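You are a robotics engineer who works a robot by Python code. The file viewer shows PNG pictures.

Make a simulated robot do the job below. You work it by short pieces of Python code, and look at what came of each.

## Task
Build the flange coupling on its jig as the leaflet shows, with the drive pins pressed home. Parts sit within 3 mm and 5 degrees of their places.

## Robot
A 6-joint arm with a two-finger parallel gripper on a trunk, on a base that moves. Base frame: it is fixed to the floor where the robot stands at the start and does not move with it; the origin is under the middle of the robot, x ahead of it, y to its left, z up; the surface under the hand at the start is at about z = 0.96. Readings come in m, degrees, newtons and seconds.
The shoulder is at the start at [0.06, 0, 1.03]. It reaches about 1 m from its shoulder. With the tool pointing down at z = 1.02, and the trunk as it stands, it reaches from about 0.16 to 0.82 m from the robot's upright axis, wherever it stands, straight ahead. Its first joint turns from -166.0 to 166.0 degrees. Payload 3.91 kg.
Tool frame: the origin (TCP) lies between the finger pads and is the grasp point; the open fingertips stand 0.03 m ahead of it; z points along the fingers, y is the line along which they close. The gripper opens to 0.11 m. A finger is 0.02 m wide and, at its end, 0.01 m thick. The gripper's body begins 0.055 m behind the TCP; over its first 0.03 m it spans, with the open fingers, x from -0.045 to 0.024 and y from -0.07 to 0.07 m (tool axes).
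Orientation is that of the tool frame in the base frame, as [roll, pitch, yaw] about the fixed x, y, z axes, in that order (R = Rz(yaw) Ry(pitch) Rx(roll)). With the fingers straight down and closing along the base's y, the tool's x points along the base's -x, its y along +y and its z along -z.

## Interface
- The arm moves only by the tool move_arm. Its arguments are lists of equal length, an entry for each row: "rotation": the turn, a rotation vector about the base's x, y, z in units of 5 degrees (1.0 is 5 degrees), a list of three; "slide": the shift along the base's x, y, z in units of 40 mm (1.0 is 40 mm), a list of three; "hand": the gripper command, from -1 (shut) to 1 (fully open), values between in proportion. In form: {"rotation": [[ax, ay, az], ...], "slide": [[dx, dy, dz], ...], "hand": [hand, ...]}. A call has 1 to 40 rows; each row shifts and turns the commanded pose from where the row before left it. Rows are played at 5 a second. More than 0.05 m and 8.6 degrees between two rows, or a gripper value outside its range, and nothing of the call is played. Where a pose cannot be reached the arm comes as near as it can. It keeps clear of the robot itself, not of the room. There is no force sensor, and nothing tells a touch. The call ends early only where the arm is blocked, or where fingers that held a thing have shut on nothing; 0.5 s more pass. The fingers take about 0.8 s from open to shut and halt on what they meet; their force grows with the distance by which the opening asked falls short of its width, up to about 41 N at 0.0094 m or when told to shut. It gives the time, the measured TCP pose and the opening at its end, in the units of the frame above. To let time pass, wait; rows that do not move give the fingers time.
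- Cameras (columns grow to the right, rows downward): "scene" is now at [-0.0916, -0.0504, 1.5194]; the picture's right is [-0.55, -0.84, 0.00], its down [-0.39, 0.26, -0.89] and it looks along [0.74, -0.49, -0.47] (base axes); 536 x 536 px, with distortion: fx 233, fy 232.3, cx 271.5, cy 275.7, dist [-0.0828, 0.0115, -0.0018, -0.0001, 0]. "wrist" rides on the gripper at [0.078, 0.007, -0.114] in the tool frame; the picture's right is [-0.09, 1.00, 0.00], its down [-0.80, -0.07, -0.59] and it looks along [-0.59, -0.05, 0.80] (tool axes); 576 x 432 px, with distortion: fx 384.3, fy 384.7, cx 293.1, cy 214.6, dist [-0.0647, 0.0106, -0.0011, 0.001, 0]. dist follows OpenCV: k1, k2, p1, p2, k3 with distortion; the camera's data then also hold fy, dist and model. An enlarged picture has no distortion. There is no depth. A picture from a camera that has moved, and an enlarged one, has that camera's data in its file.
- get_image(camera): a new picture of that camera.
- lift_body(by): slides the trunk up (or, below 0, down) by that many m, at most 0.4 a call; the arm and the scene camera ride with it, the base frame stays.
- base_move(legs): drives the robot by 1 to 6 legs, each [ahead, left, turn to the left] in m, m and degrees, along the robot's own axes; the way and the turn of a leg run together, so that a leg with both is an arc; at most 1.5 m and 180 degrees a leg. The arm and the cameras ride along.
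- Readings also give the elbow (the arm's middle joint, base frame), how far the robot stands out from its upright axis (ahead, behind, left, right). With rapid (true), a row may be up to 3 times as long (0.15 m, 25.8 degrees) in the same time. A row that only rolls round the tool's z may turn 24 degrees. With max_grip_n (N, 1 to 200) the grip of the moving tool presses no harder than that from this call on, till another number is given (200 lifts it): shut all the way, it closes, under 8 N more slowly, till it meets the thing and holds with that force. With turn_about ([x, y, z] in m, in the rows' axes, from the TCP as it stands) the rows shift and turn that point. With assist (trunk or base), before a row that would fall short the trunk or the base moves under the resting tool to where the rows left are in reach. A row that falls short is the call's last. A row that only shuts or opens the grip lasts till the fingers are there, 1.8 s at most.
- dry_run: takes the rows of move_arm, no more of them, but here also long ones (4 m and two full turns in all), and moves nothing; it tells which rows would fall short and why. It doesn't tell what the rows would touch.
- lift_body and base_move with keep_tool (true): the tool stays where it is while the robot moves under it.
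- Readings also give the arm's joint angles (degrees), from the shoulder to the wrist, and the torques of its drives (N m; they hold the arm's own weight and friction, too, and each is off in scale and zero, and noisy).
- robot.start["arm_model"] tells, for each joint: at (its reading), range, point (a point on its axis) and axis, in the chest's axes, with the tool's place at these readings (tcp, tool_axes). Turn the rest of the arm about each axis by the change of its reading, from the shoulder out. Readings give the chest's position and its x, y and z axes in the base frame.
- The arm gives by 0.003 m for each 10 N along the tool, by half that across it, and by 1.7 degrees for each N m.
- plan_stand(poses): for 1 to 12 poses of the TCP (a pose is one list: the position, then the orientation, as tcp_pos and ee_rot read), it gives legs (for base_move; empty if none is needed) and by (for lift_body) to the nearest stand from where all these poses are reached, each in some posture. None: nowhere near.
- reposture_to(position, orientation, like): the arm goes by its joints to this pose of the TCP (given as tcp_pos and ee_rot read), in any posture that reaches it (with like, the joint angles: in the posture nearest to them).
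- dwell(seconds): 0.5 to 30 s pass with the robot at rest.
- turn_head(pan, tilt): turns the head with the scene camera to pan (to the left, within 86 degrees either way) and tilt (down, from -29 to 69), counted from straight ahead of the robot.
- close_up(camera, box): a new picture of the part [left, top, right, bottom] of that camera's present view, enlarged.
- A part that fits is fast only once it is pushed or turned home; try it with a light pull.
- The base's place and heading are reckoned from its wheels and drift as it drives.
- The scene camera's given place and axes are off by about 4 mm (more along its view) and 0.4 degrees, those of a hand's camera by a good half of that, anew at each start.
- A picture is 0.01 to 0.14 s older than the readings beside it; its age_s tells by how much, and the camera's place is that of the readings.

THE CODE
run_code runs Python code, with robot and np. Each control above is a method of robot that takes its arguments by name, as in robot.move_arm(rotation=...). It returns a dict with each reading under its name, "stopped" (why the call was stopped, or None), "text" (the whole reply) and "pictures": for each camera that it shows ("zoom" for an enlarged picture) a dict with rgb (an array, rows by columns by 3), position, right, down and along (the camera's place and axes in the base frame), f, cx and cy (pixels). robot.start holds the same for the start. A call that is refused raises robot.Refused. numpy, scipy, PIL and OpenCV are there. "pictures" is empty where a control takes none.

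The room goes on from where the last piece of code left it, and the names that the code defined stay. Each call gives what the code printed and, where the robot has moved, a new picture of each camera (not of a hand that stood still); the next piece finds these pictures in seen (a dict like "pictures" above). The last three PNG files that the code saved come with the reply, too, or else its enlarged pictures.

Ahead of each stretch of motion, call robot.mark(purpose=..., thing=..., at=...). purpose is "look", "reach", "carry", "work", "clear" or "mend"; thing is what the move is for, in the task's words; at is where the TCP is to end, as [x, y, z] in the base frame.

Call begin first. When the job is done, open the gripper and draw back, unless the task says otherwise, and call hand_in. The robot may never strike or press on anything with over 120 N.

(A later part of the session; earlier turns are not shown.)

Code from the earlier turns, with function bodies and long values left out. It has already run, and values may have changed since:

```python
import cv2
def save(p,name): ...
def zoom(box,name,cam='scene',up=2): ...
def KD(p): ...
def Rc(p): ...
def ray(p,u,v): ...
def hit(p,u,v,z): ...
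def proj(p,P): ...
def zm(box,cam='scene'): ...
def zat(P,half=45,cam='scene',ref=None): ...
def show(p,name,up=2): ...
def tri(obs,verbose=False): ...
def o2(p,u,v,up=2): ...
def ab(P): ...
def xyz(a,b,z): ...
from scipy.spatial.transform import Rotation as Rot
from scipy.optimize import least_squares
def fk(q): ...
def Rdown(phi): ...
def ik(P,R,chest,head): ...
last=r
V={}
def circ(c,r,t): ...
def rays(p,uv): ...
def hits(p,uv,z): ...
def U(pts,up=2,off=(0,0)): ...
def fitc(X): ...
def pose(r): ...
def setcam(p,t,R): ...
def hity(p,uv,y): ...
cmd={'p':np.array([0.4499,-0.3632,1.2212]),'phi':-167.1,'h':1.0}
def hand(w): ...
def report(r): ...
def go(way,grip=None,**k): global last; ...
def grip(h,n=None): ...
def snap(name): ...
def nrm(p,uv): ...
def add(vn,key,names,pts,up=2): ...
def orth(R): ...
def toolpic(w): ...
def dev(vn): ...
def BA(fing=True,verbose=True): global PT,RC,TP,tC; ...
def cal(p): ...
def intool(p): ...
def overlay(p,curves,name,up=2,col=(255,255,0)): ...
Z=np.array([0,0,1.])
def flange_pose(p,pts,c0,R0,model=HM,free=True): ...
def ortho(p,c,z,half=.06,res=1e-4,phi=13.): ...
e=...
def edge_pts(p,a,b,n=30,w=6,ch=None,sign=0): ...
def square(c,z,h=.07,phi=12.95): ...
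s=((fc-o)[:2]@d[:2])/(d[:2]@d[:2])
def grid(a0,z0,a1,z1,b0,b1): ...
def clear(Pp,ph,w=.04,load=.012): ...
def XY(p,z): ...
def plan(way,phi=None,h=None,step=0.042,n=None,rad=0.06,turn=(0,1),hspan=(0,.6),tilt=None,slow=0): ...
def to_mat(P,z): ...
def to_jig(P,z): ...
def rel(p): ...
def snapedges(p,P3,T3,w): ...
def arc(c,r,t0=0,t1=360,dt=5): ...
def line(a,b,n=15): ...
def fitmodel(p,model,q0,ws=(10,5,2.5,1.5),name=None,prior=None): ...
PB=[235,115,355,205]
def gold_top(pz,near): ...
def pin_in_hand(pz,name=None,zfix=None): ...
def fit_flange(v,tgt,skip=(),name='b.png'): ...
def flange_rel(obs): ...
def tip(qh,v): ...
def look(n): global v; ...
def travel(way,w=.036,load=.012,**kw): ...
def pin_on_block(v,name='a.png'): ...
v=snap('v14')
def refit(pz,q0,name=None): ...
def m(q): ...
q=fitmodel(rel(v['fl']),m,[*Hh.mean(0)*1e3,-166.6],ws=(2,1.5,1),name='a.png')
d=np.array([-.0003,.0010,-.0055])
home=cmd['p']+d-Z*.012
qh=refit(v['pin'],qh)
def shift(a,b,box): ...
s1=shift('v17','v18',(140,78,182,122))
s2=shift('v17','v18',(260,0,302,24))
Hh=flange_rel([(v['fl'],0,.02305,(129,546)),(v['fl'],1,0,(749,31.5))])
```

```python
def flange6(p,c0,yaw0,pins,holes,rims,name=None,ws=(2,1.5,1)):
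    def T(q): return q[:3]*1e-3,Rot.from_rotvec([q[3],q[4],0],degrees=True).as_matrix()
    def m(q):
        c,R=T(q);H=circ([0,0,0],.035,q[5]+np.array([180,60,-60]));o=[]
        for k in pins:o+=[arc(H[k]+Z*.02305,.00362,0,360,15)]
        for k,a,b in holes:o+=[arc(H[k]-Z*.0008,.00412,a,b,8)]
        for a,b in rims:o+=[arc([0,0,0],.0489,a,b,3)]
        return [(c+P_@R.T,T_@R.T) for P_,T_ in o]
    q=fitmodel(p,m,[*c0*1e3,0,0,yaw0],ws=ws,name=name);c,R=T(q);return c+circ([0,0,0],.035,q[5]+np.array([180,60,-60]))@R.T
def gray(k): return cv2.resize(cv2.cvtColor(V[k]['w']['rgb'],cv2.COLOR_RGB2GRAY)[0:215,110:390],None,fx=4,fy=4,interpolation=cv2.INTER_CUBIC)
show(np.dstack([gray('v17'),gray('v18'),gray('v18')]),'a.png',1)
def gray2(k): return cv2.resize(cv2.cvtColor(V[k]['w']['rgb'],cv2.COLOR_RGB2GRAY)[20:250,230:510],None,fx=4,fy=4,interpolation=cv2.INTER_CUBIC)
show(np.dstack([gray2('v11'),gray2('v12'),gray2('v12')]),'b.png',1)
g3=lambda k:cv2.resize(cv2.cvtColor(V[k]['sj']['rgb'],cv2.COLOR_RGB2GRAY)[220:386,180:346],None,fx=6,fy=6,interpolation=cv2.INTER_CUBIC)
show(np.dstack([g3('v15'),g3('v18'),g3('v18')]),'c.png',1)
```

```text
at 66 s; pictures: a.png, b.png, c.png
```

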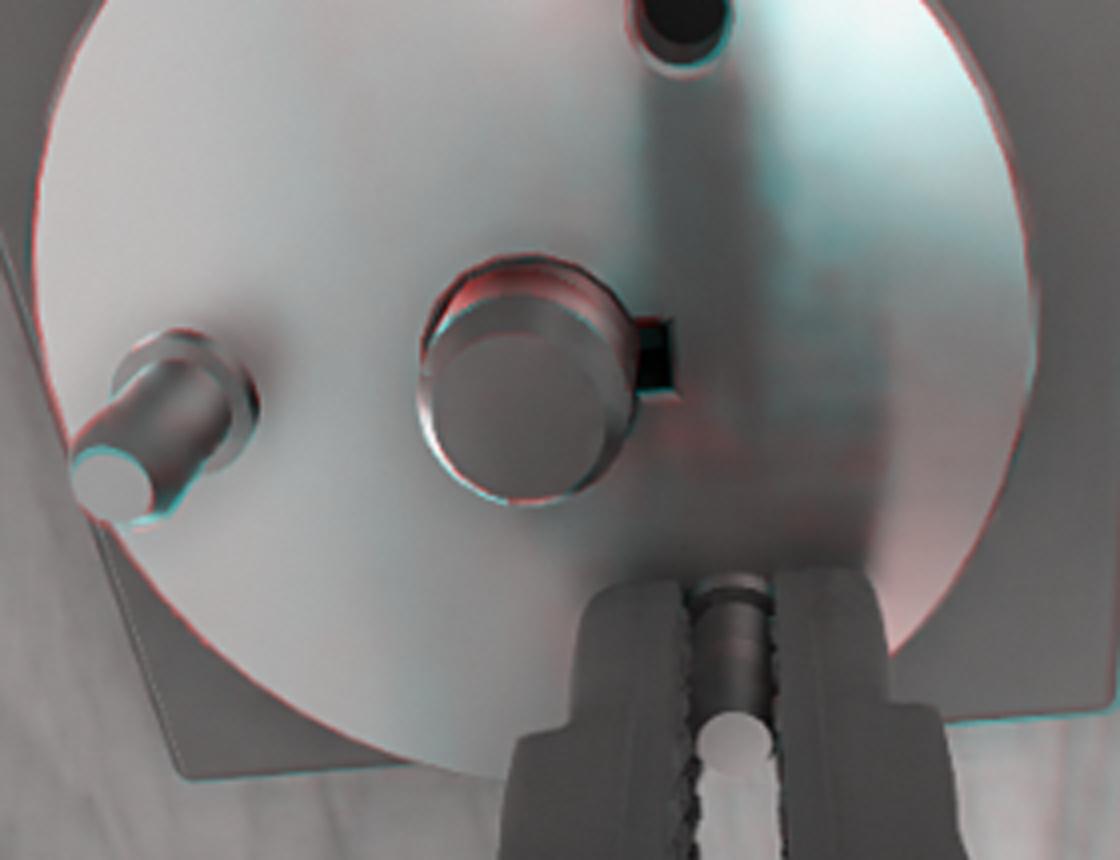

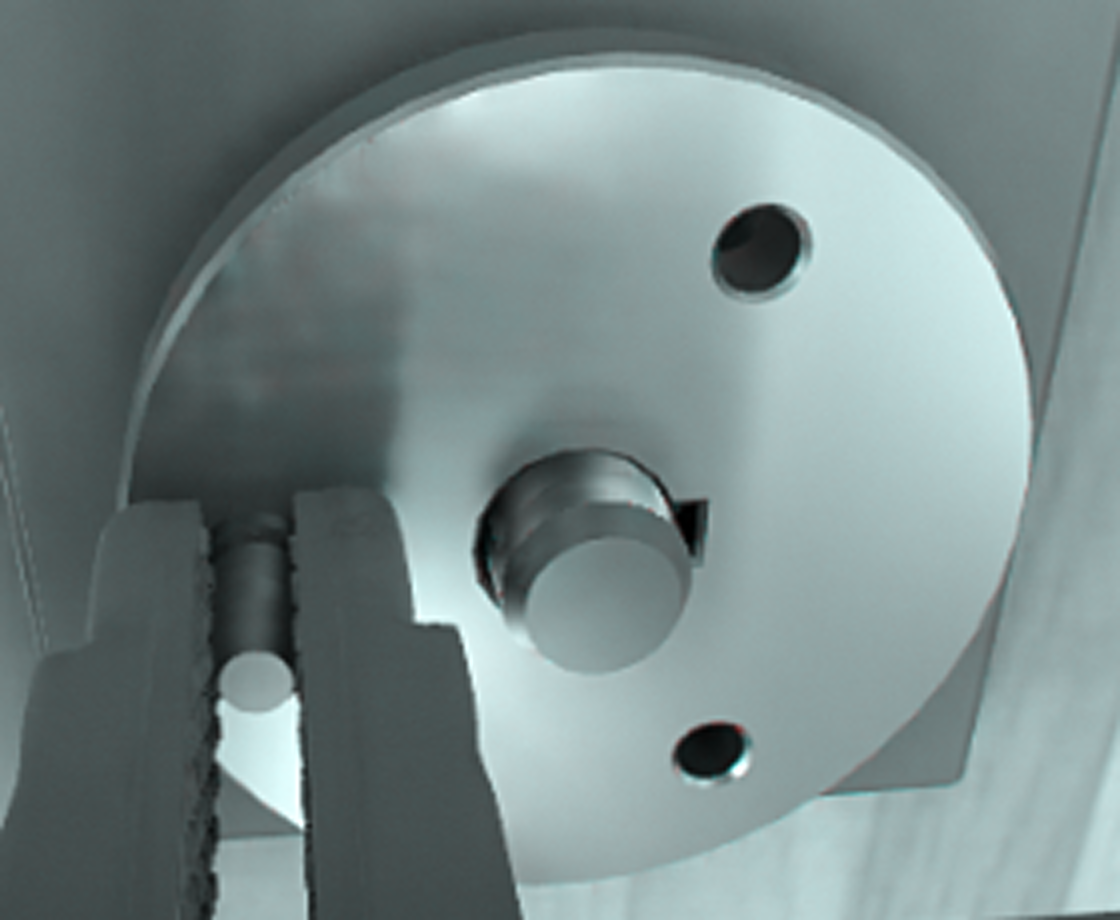

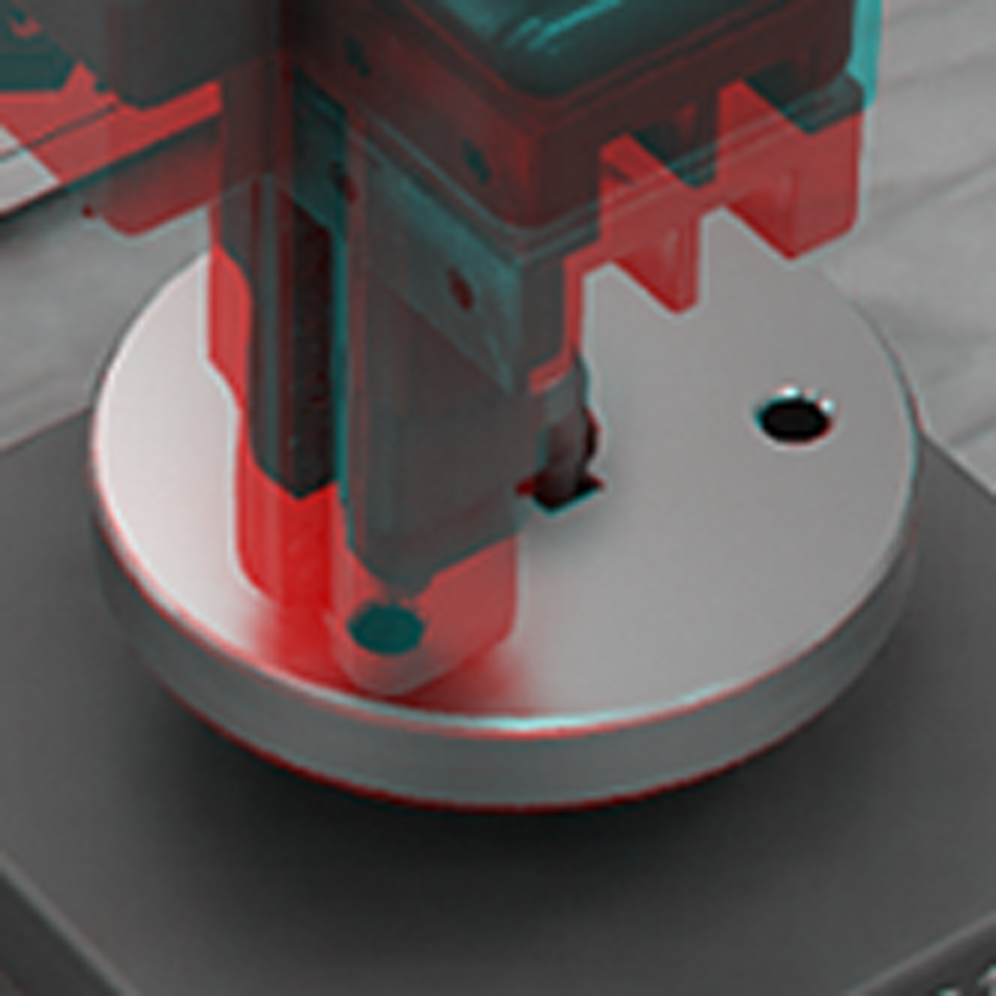

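```python
robot.mark(purpose='clear',thing='drive pin',at=XY(home,1.0).tolist())
grip(hand(.028))
P3=np.array([.5570,-.4080,.9072])
robot.mark(purpose='reach',thing='drive pin',at=P3.tolist())
travel(to_mat(P3,.945),slow=.02)
v=snap('v19');dev('v19');q=pin_on_block(v);print(cmd['p']+q*1e-3)
v['sj']=zm([234,230,323,319]);show(v['sj']['rgb'][170:386,150:366],'c.png',5)
```

```text
t 66.6 tcp [0.5265, -0.8827, 0.9465] d mm [-0.3  0.5  0.6] [179.9, 0.1, -77.1] w 0.0283 stop None
   q [43.5, 58.6, 0.0, 64.1, 0.0, 57.3, -133.4] tq [-0.24, -29.35, 0.62, -7.6, -0.81, 0.0, -0.11] trunk 0.003
rows 23 hand gap 0.026 at 19 forearm axis gap 0.09 at 0
t 72.2 tcp [0.5576, -0.4076, 0.9461] d mm [0.6 0.4 1.1] [179.9, 0.0, -77.1] w 0.0283 stop None
   q [-5.0, 51.0, 0.0, 81.5, 0.0, 47.5, -85.0] tq [-0.09, -25.33, -0.19, -6.3, -0.77, -0.03, 0.0] trunk 0.003
v19 pic-cmd mm [-0.48  0.05  0.95] rot [ 0.03  0.05 -0.11]
fit [ -0.67   0.52 -52.29] med res px 0.1
[ 0.5563 -0.4075  0.8927]
at 72 s; pictures: scene, wrist, a.png, c.png
```

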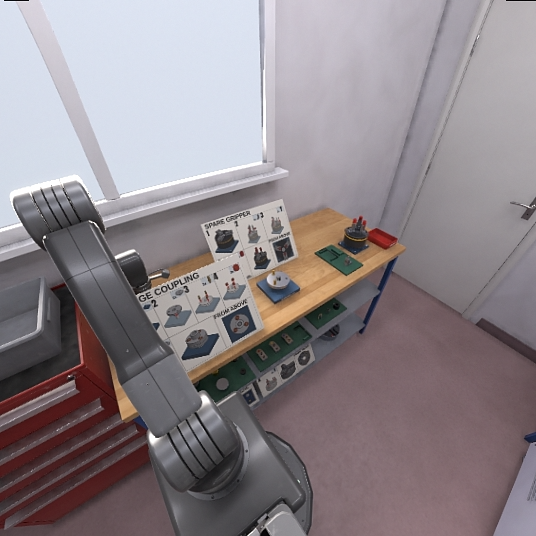

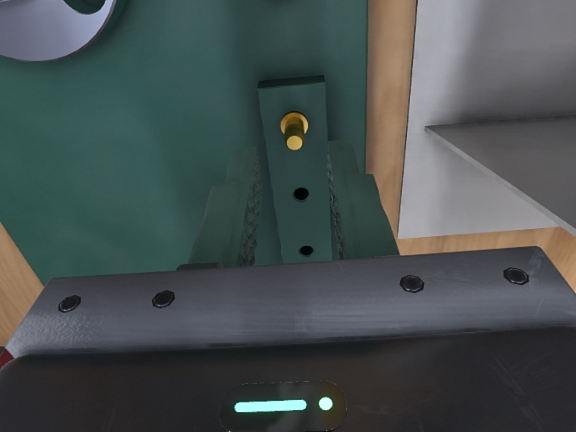

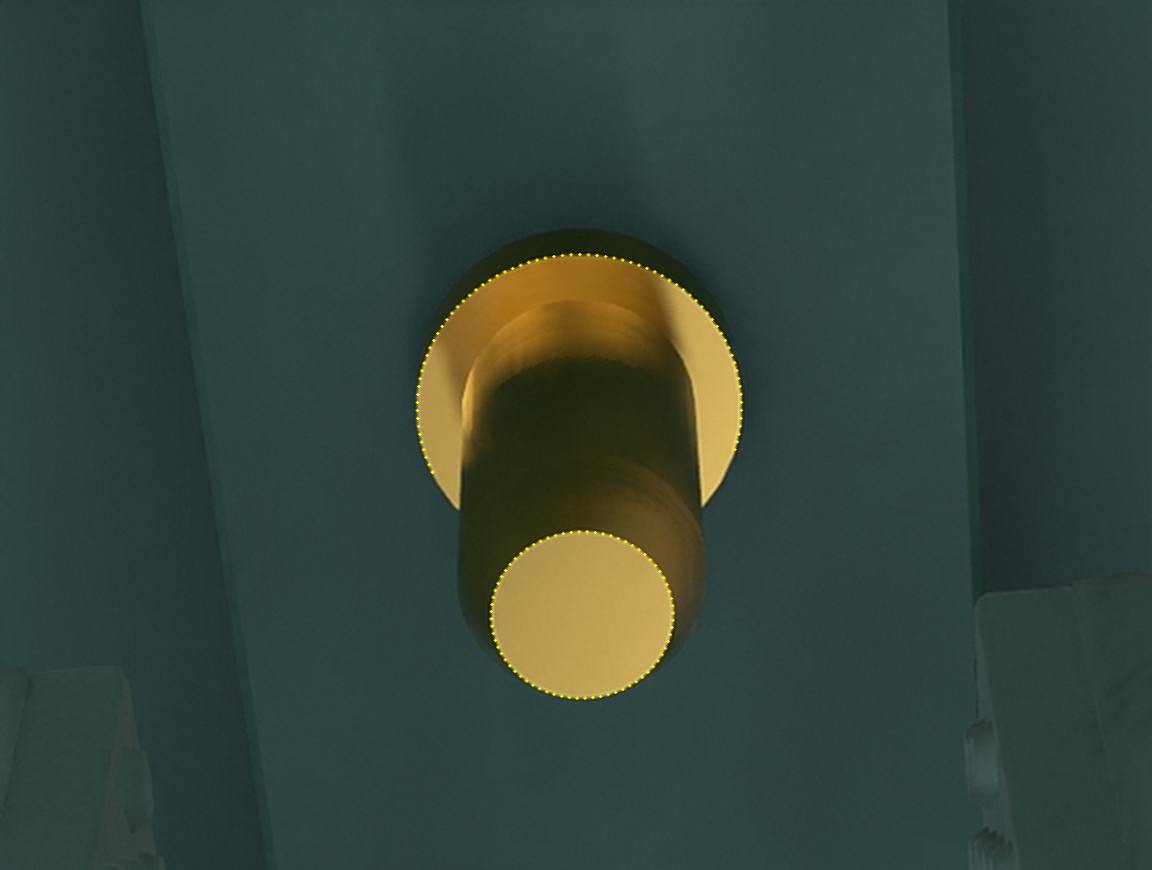

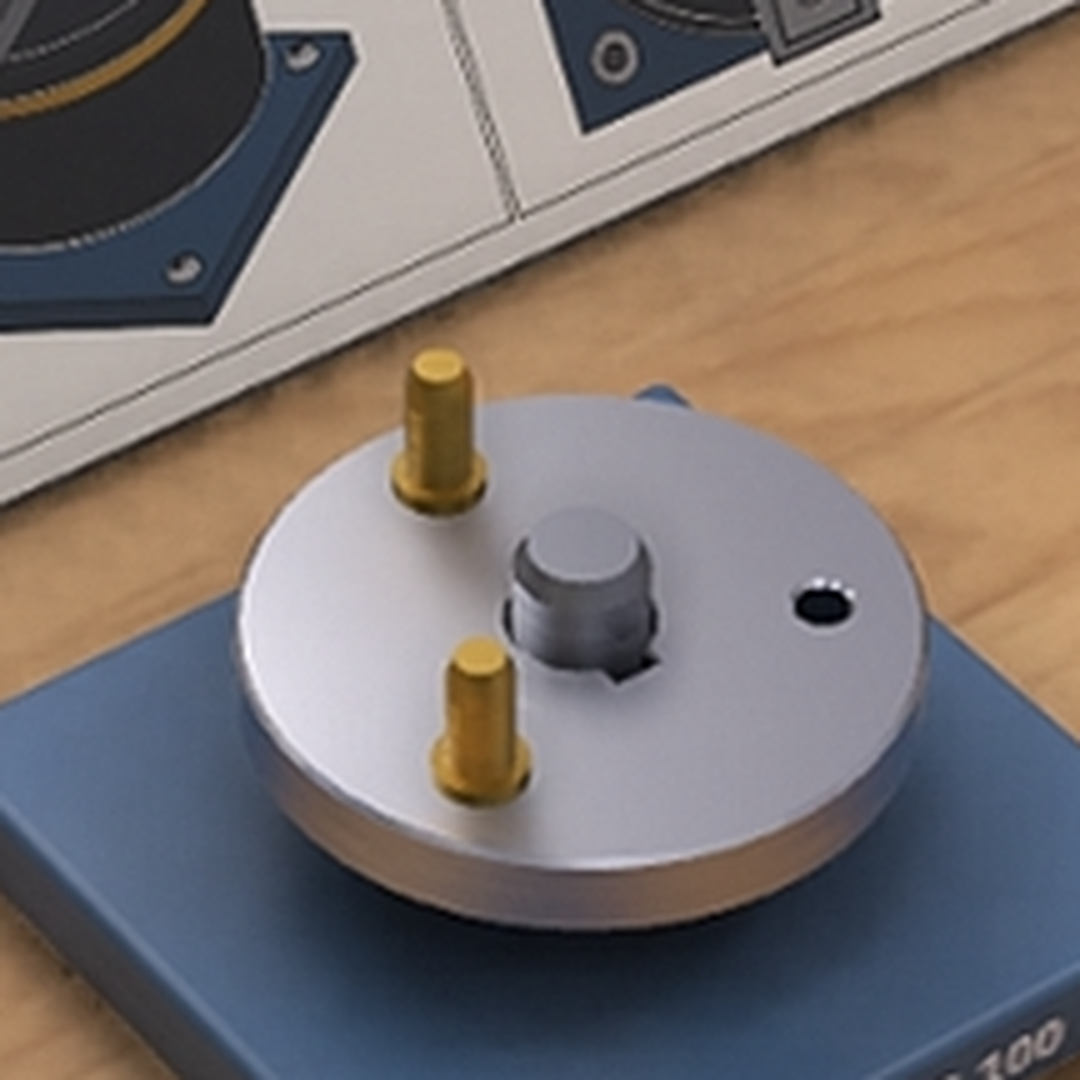

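```python
go([[.5565,-.4077,.9066]],step=.014);grip(-1)
v=snap('v20');dev('v20');v['pin']=zm(PB,'wrist');qh=pin_in_hand(v['pin'],'a.png')
assert .007<last['grip_width']<.0105 and abs(qh[0])<4 and abs(qh[3])<.6
FY=-168.0;FC=np.array([0.5513,-0.9096,0.9079]);HO=circ(FC,.035,FY+np.array([180,60,-60]))
robot.mark(purpose='carry',thing='drive pin',at=XY(HO[1],.943).tolist())
t=HO[1]-tip(qh,v)
travel(to_jig(t,t[2]+.006),w=.01,slow=.03)
look('v21');qh=refit(v['pin'],qh,'a.png')
```

```text
t 73.4 tcp [0.5564, -0.4072, 0.906] d mm [-0.1  0.5 -0.6] [179.9, 0.0, -77.1] w 0.0283 stop None
   q [-5.1, 55.1, 0.0, 81.7, 0.0, 43.1, -84.8] tq [0.12, -27.45, 0.15, -5.45, -0.68, -0.09, -0.05] trunk 0.003
t 74.2 tcp [0.5562, -0.4072, 0.907] d mm [-0.3  0.5  0.4] [179.9, 0.0, -77.1] w 0.0081 stop None
   q [-5.2, 55.1, 0.0, 81.7, 0.0, 43.3, -84.8] tq [-1.09, -27.09, 0.18, -5.9, -0.64, -0.01, 0.01] trunk 0.003
v20 pic-cmd mm [-1.02  0.92  0.22] rot [ 0.01  0.06 -0.16]
fit [ 0.98 -0.02 12.95 -0.02  0.  ] med res px 0.09
rows 25 hand gap 0.026 at 5 forearm axis gap 0.069 at 0
t 79.7 tcp [0.5401, -0.9432, 0.9619] d mm [-0.2 -1.2  0.1] [179.9, 0.1, -77.1] w 0.0081 stop None
   q [47.3, 62.6, 0.0, 52.2, -0.1, 65.2, -137.2] tq [-0.56, -30.69, 0.15, -8.62, -0.97, 0.03, -0.03] trunk 0.003
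v21 pic-cmd mm [-1.41 -0.88 -0.71] rot [ 0.01  0.14 -0.22]
fit [ 1.04 -0.02 12.89 -0.04  0.  ] med res px 0.1
at 80 s; pictures: scene, wrist, b.png, c.png, a.png
```

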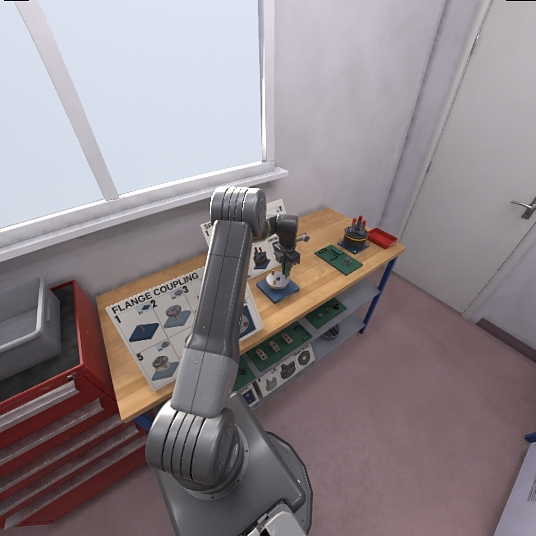

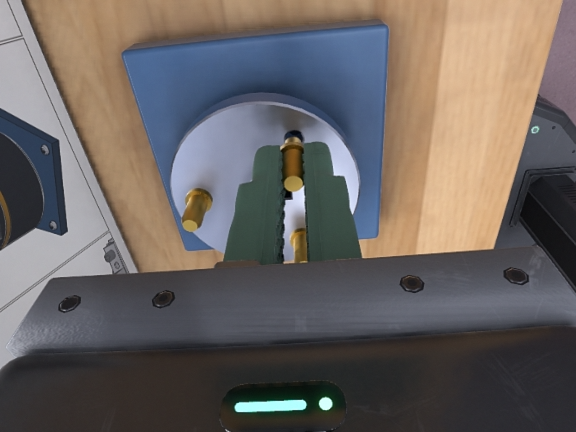

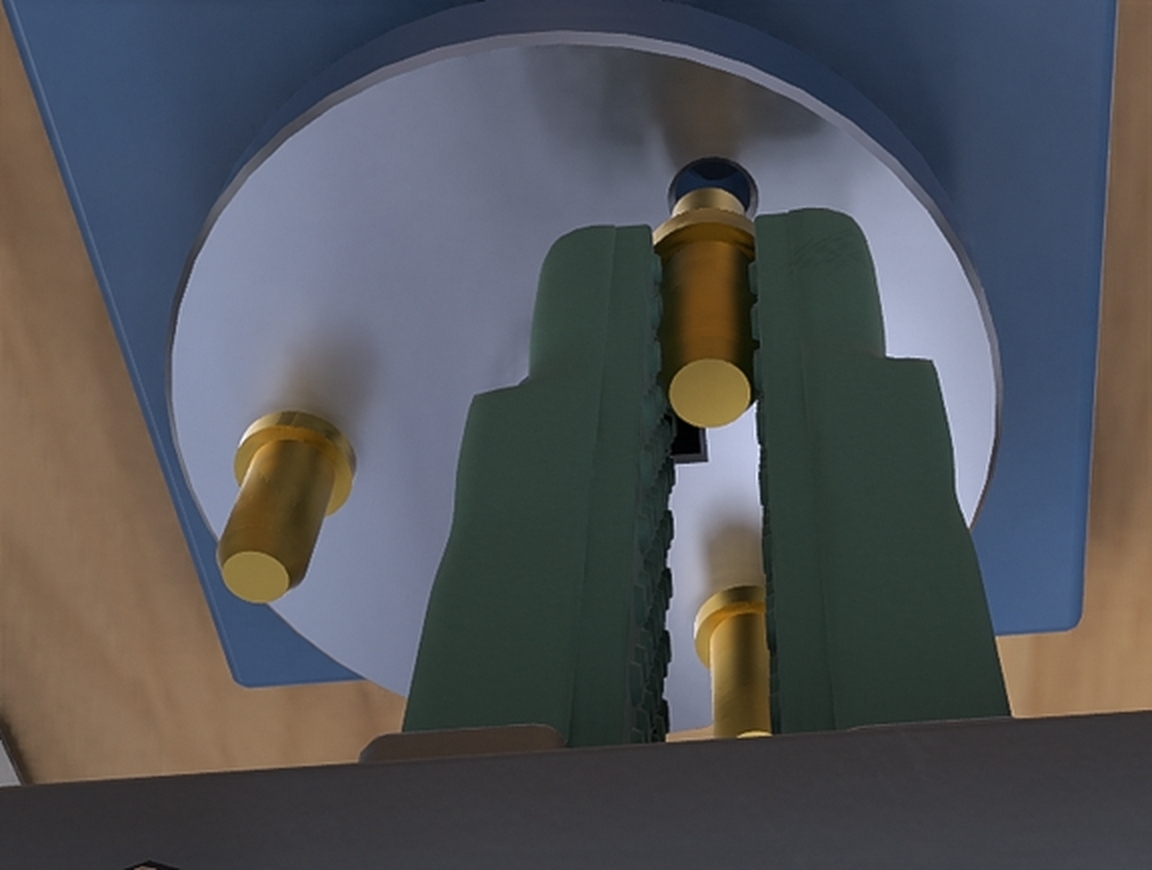

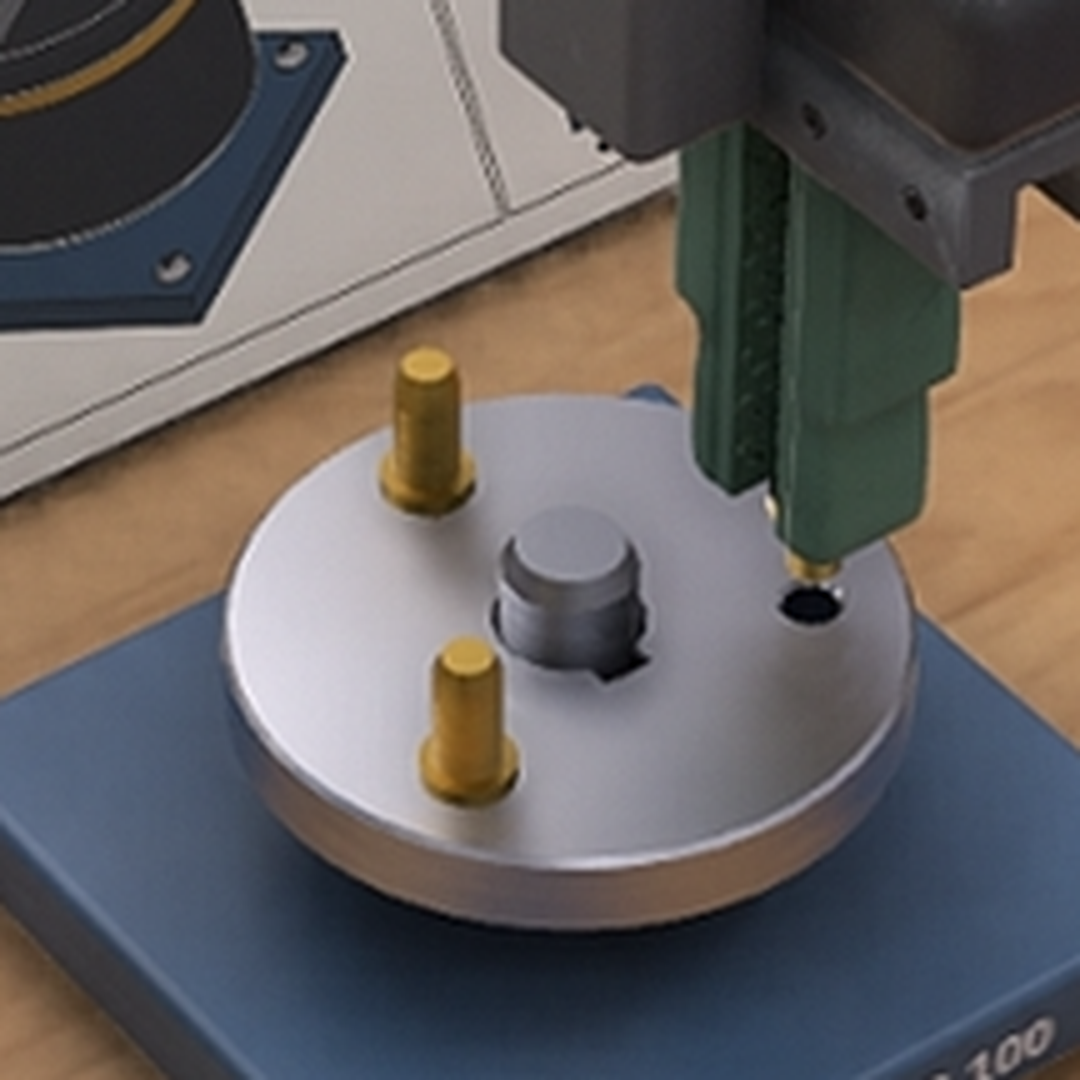

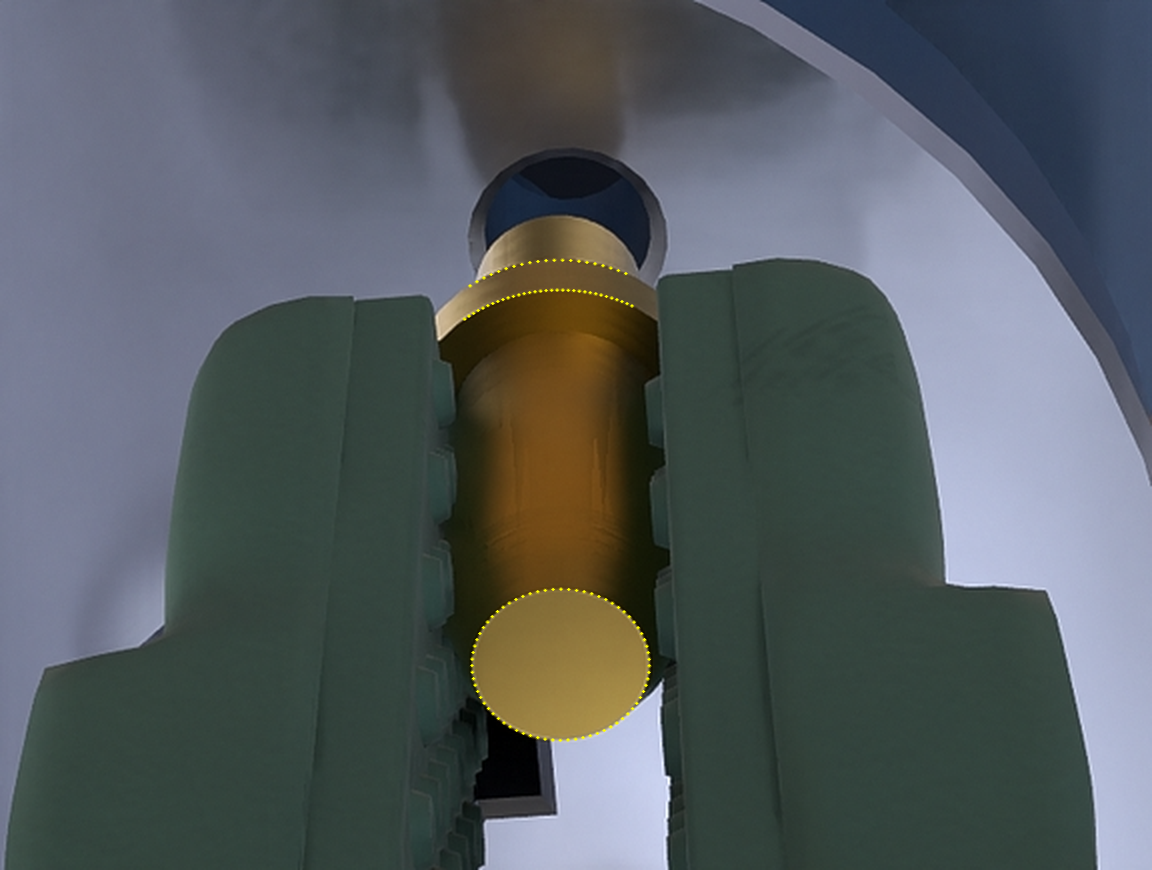

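```python
Hh=flange_rel([(v['pin'],1,0,(567.5,238.5)),(v['fl'],0,.02305,(255.5,576.5)),(v['fl'],0,.003,(293,474))])
d=Hh[1]-tip(qh,v);print(d*1e3);assert np.linalg.norm(d[:2])<.0018 and -.0075<d[2]<-.004
home=cmd['p']+d-Z*.012
go([cmd['p']+d+Z*.002,home+Z*.006],step=.004,rad=.002)
look('v22');qh=refit(v['pin'],qh)
```

```text
flange rel [  10.38   32.51  -53.41 -167.92] abs [ 0.5507 -0.9095  0.9084] res mrad [-0.03  0.03  0.55  0.4  -0.56 -0.46]
[-0.5029  0.1452 -5.5257]
t 80.9 tcp [0.5395, -0.9425, 0.9514] d mm [-0.3 -0.7  1.1] [179.9, 0.1, -77.1] w 0.0081 stop None
   q [47.4, 63.4, 0.0, 52.2, 0.0, 64.4, -137.3] tq [-0.17, -29.48, 0.17, -8.31, -0.84, -0.24, -0.01] trunk 0.003
v22 pic-cmd mm [-0.45 -1.05  2.94] rot [ 0.1   0.1  -0.21]
fit [ 0.94 -0.02 13.06 -0.03 -0.  ] med res px 0.11
at 81 s; pictures: scene, wrist, a.png, b.png, c.png
```

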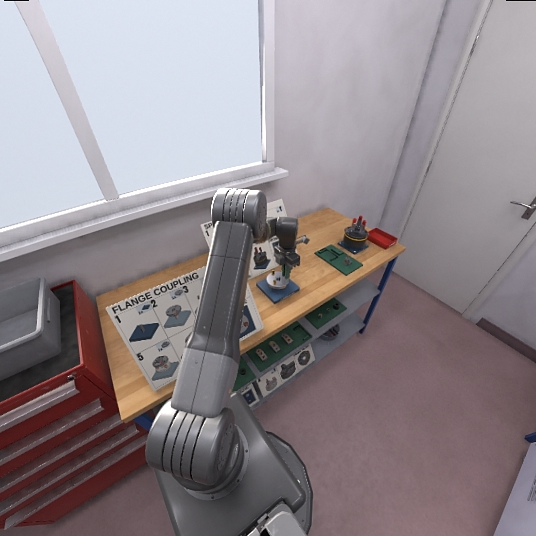

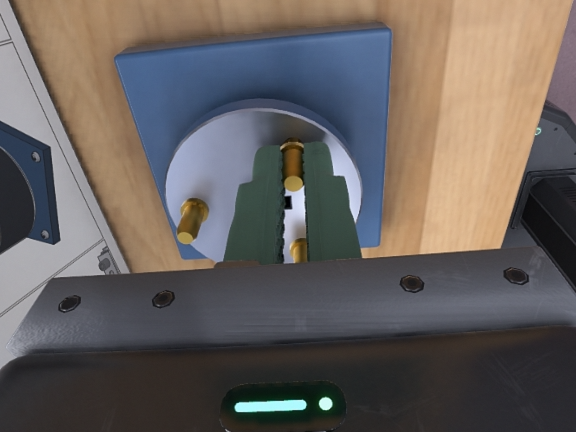

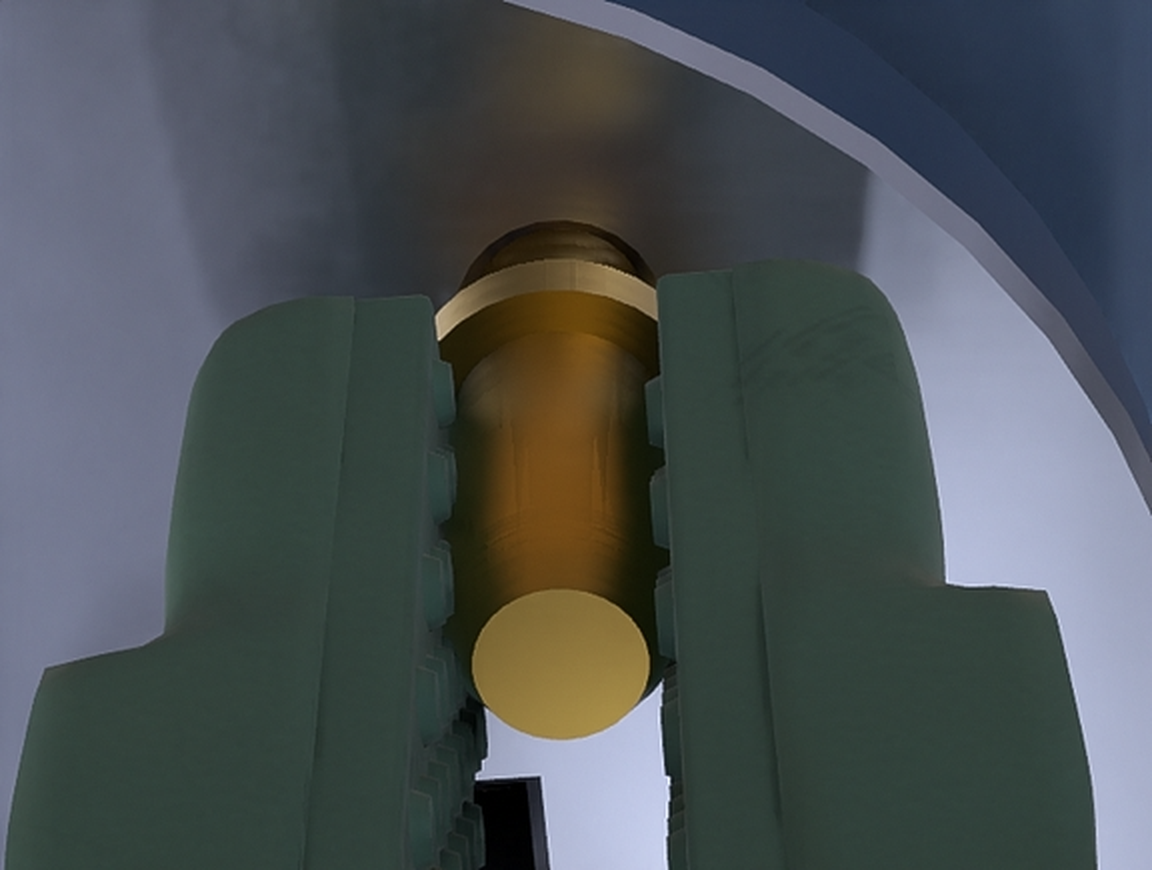

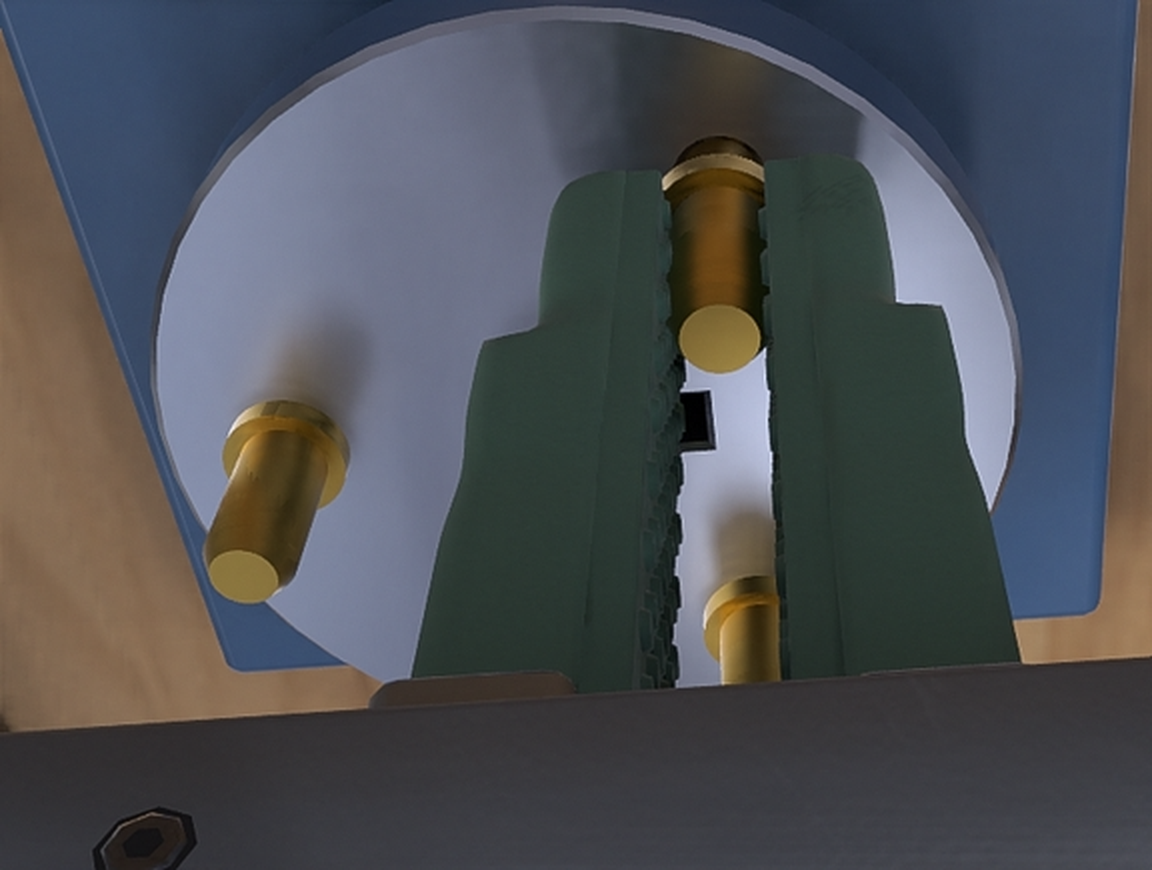

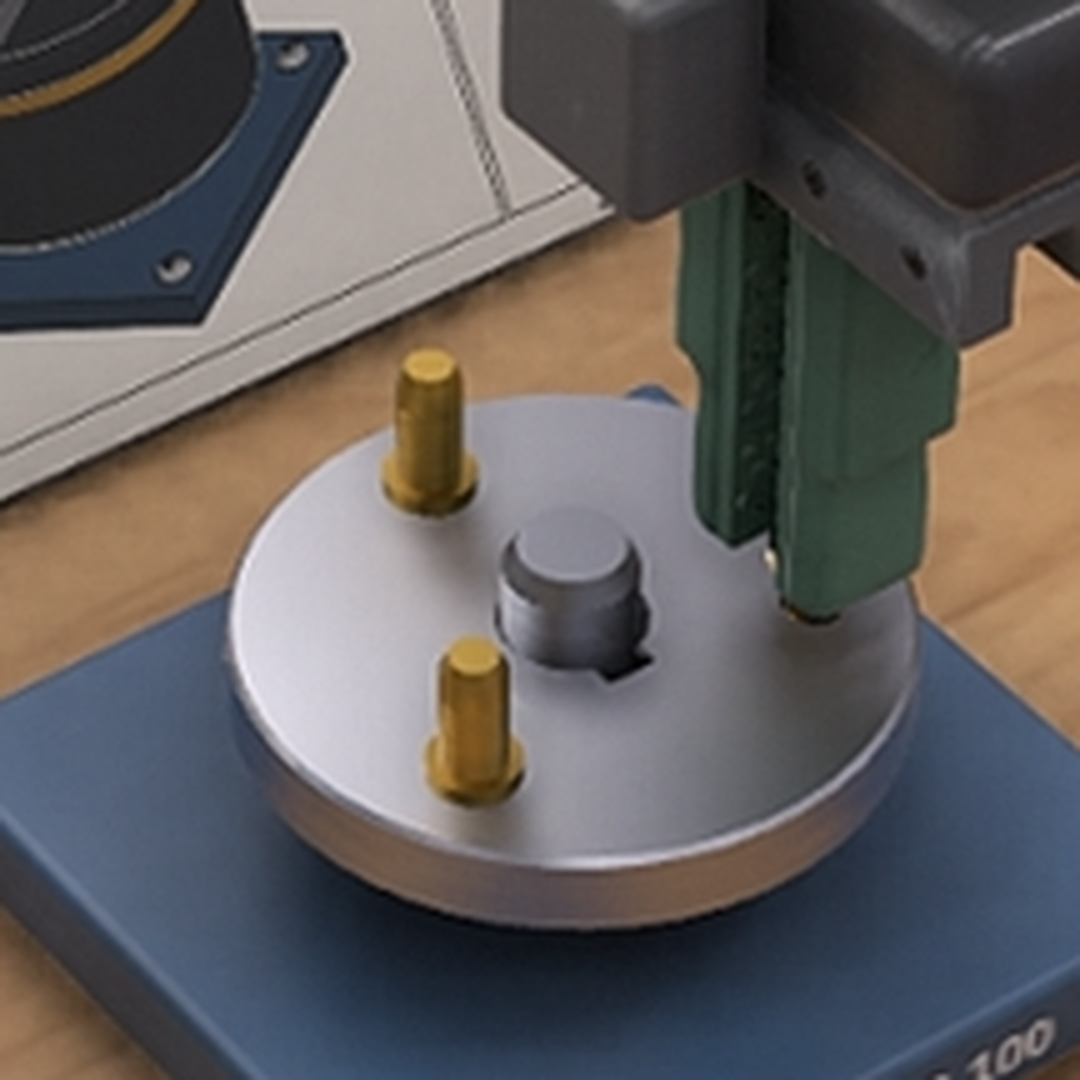

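```python
robot.mark(purpose='work',thing='drive pin',at=home.tolist())
go([home-Z*.011],step=.004);look('v23')
go([home+Z*.0018],step=.005)
look('v24');qh=refit(v['pin'],qh)
print(shift('v23','v24',(165,200,210,255)),shift('v23','v24',(180,95,340,135)))
```

```text
t 82.2 tcp [0.5395, -0.9424, 0.9434] d mm [-0.3 -0.6 10.1] [180.0, 0.1, -77.1] w 0.0081 stop None
   q [47.4, 64.4, 0.0, 51.9, 0.1, 63.6, -137.4] tq [1.33, -15.62, 0.41, -2.59, -0.13, -1.04, -0.04] trunk 0.003
v23 pic-cmd mm [-0.86 -0.71  9.81] rot [ 0.03  0.02 -0.15]
t 83.2 tcp [0.5399, -0.9425, 0.9436] d mm [ 0.1 -0.7 -2.5] [179.8, 0.2, -77.1] w 0.0081 stop None
   q [47.4, 64.1, 0.0, 52.3, 0.0, 63.8, -137.4] tq [-0.26, -35.33, 0.62, -9.03, -1.56, -0.13, 0.04] trunk 0.003
v24 pic-cmd mm [ 0.37 -1.   -3.89] rot [ 0.08  0.15 -0.16]
fit [ 1.03 -0.02 12.84 -0.09 -0.01] med res px 0.1
[0.2777 0.0921] [0.0466 0.11  ]
at 83 s; pictures: scene, wrist, a.png, b.png, c.png
```

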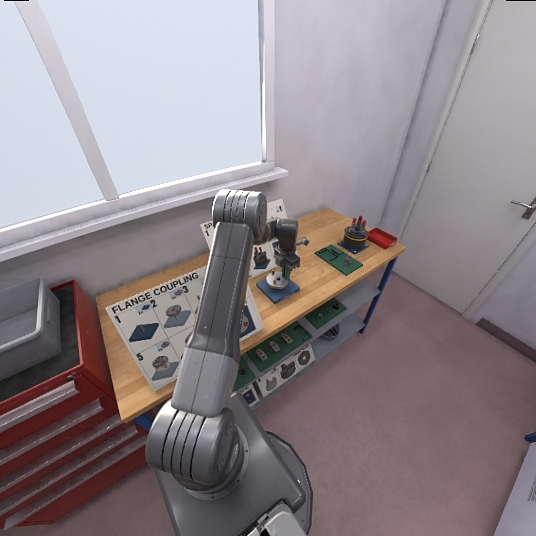

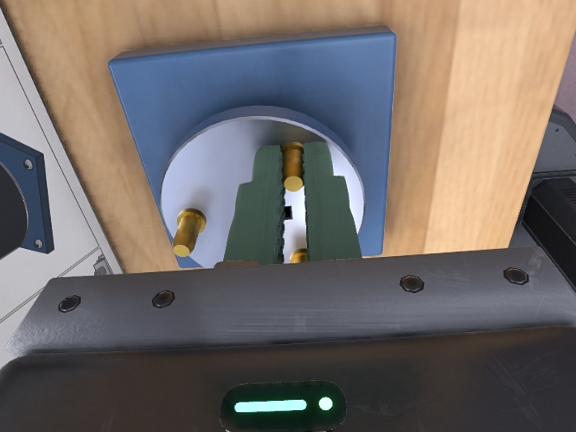

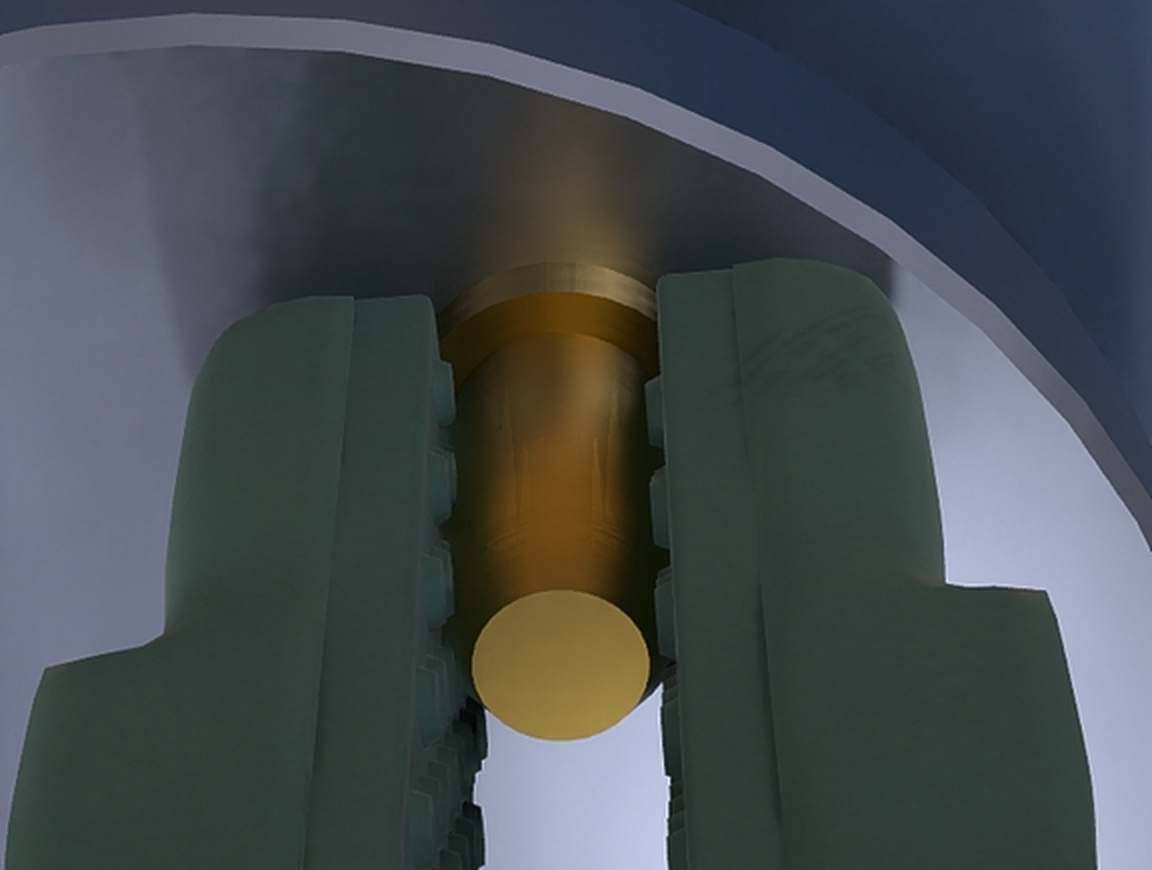

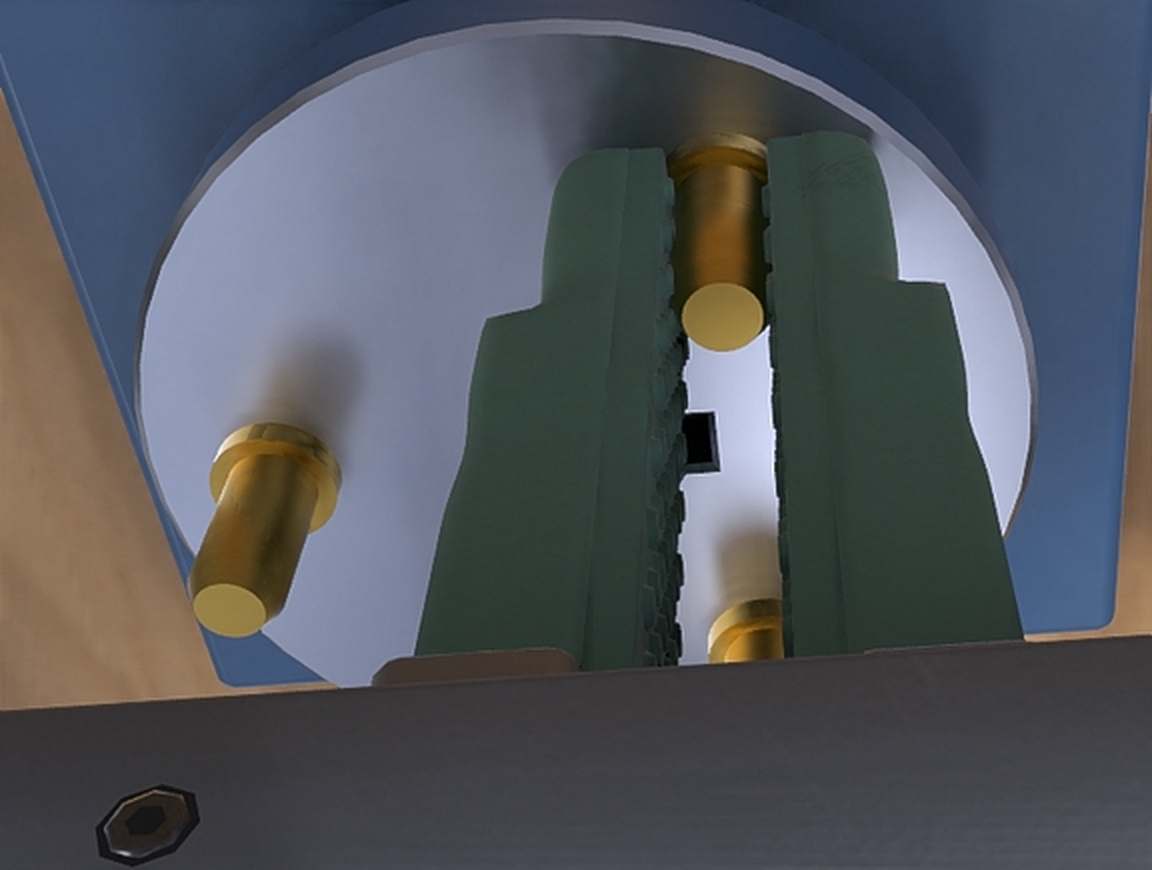

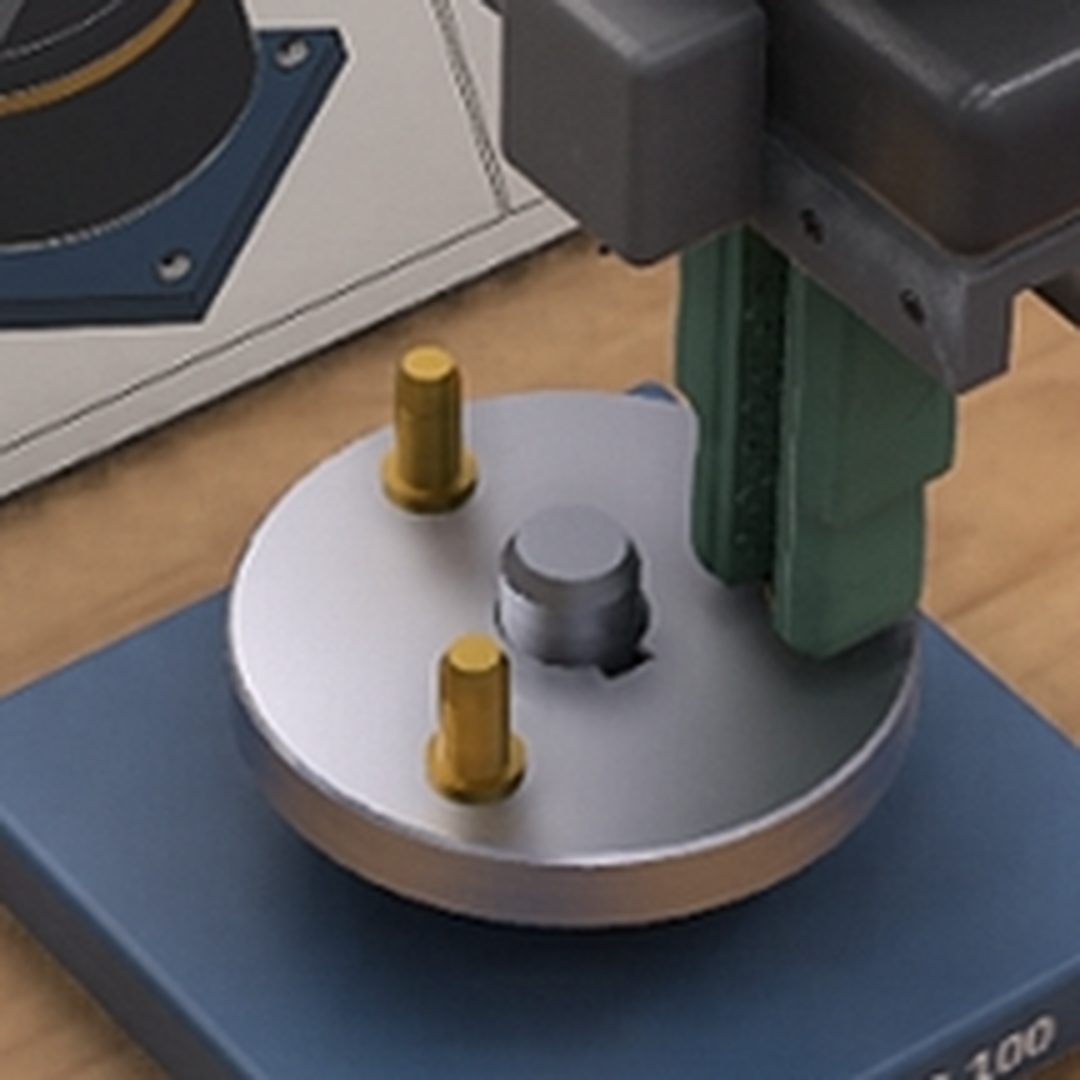

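```python
Hh=flange_rel([(v['pin'],1,.02305,(561,665)),(v['fl'],0,.02305,(229.5,610.5)),(v['fl'],0,.003,(274,489))]);print(Hh[1]*1e3,tip(qh,v)*1e3+Z*12)
p=cal(V['v0']['bush']);c=hits(p,U([(968,418),(177,484)]),.872)
def m(q):
    o=[]
    for k in(0,1):
        ck=np.array([q[2*k]*1e-3,q[2*k+1]*1e-3,.856]);a=np.degrees(np.arctan2(*(p['position']-ck)[1::-1]))
        o+=[arc(ck+Z*(q[4]-1)*1e-3,q[5]*1e-3),arc(ck+Z*.001,q[5]*1e-3,a-70,a+70),arc(ck+Z*(q[4]-1.2)*1e-3,q[6]*1e-3,a+90,a+270)]
    return o
q=fitmodel(p,m,[*c[0,:2]*1e3,*c[1,:2]*1e3,16,10,5.3],ws=(5,3,1.5),name='a.png')
BU=[np.array([q[0],q[1],872])*1e-3,np.array([q[2],q[3],872])*1e-3]
p3=cal(V['v0']['fL']);e=hits(p3,U([(238,382),(250,352),(247,411),(283,341)]),.871)
s=least_squares(lambda x:np.linalg.norm(e[:,:2]-x,axis=1)-.01,e[0,:2]+[0,.01]);BU.append(np.r_[s.x,.872])
for b_ in BU: print(b_,ab(b_),end=' ');clear([XY(b_,.891)],[-77])
clear([[.5465,-.3638,.903]],[-77])
show(V['v3']['up'],'b.png')
```

```text
flange rel [  10.51   32.17  -35.5  -167.11] abs [ 0.5503 -0.9097  0.9106] res mrad [ 0.03 -0.03  0.78  0.08 -0.9  -0.05]
[  0.2186  -1.286  -35.504 ] [  0.0896  -0.7692 -35.8381]
Traceback (most recent call last):
  File "code53", line 9, in <module>
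    q=fitmodel(p,m,[*c[0,:2]*1e3,*c[1,:2]*1e3,16,10,5.3],ws=(5,3,1.5),name='a.png')
  File "code31", line 15, in fitmodel
    s=least_squares(f,q,loss='cauchy',f_scale=max(.3,w/6),diff_step=None);q=s.x
  File "code31", line 14, in <lambda>
    f=lambda q:np.r_[((proj(p,cat(q)[0])-e)*nn).sum(1),prior(q) if prior else []]
                       ~~~~~~~~~~~~~~~~~^~
ValueError: operands could not be broadcast together with shapes (273,2) (272,2)
at 83 s; pictures: none, as the robot has not moved
```

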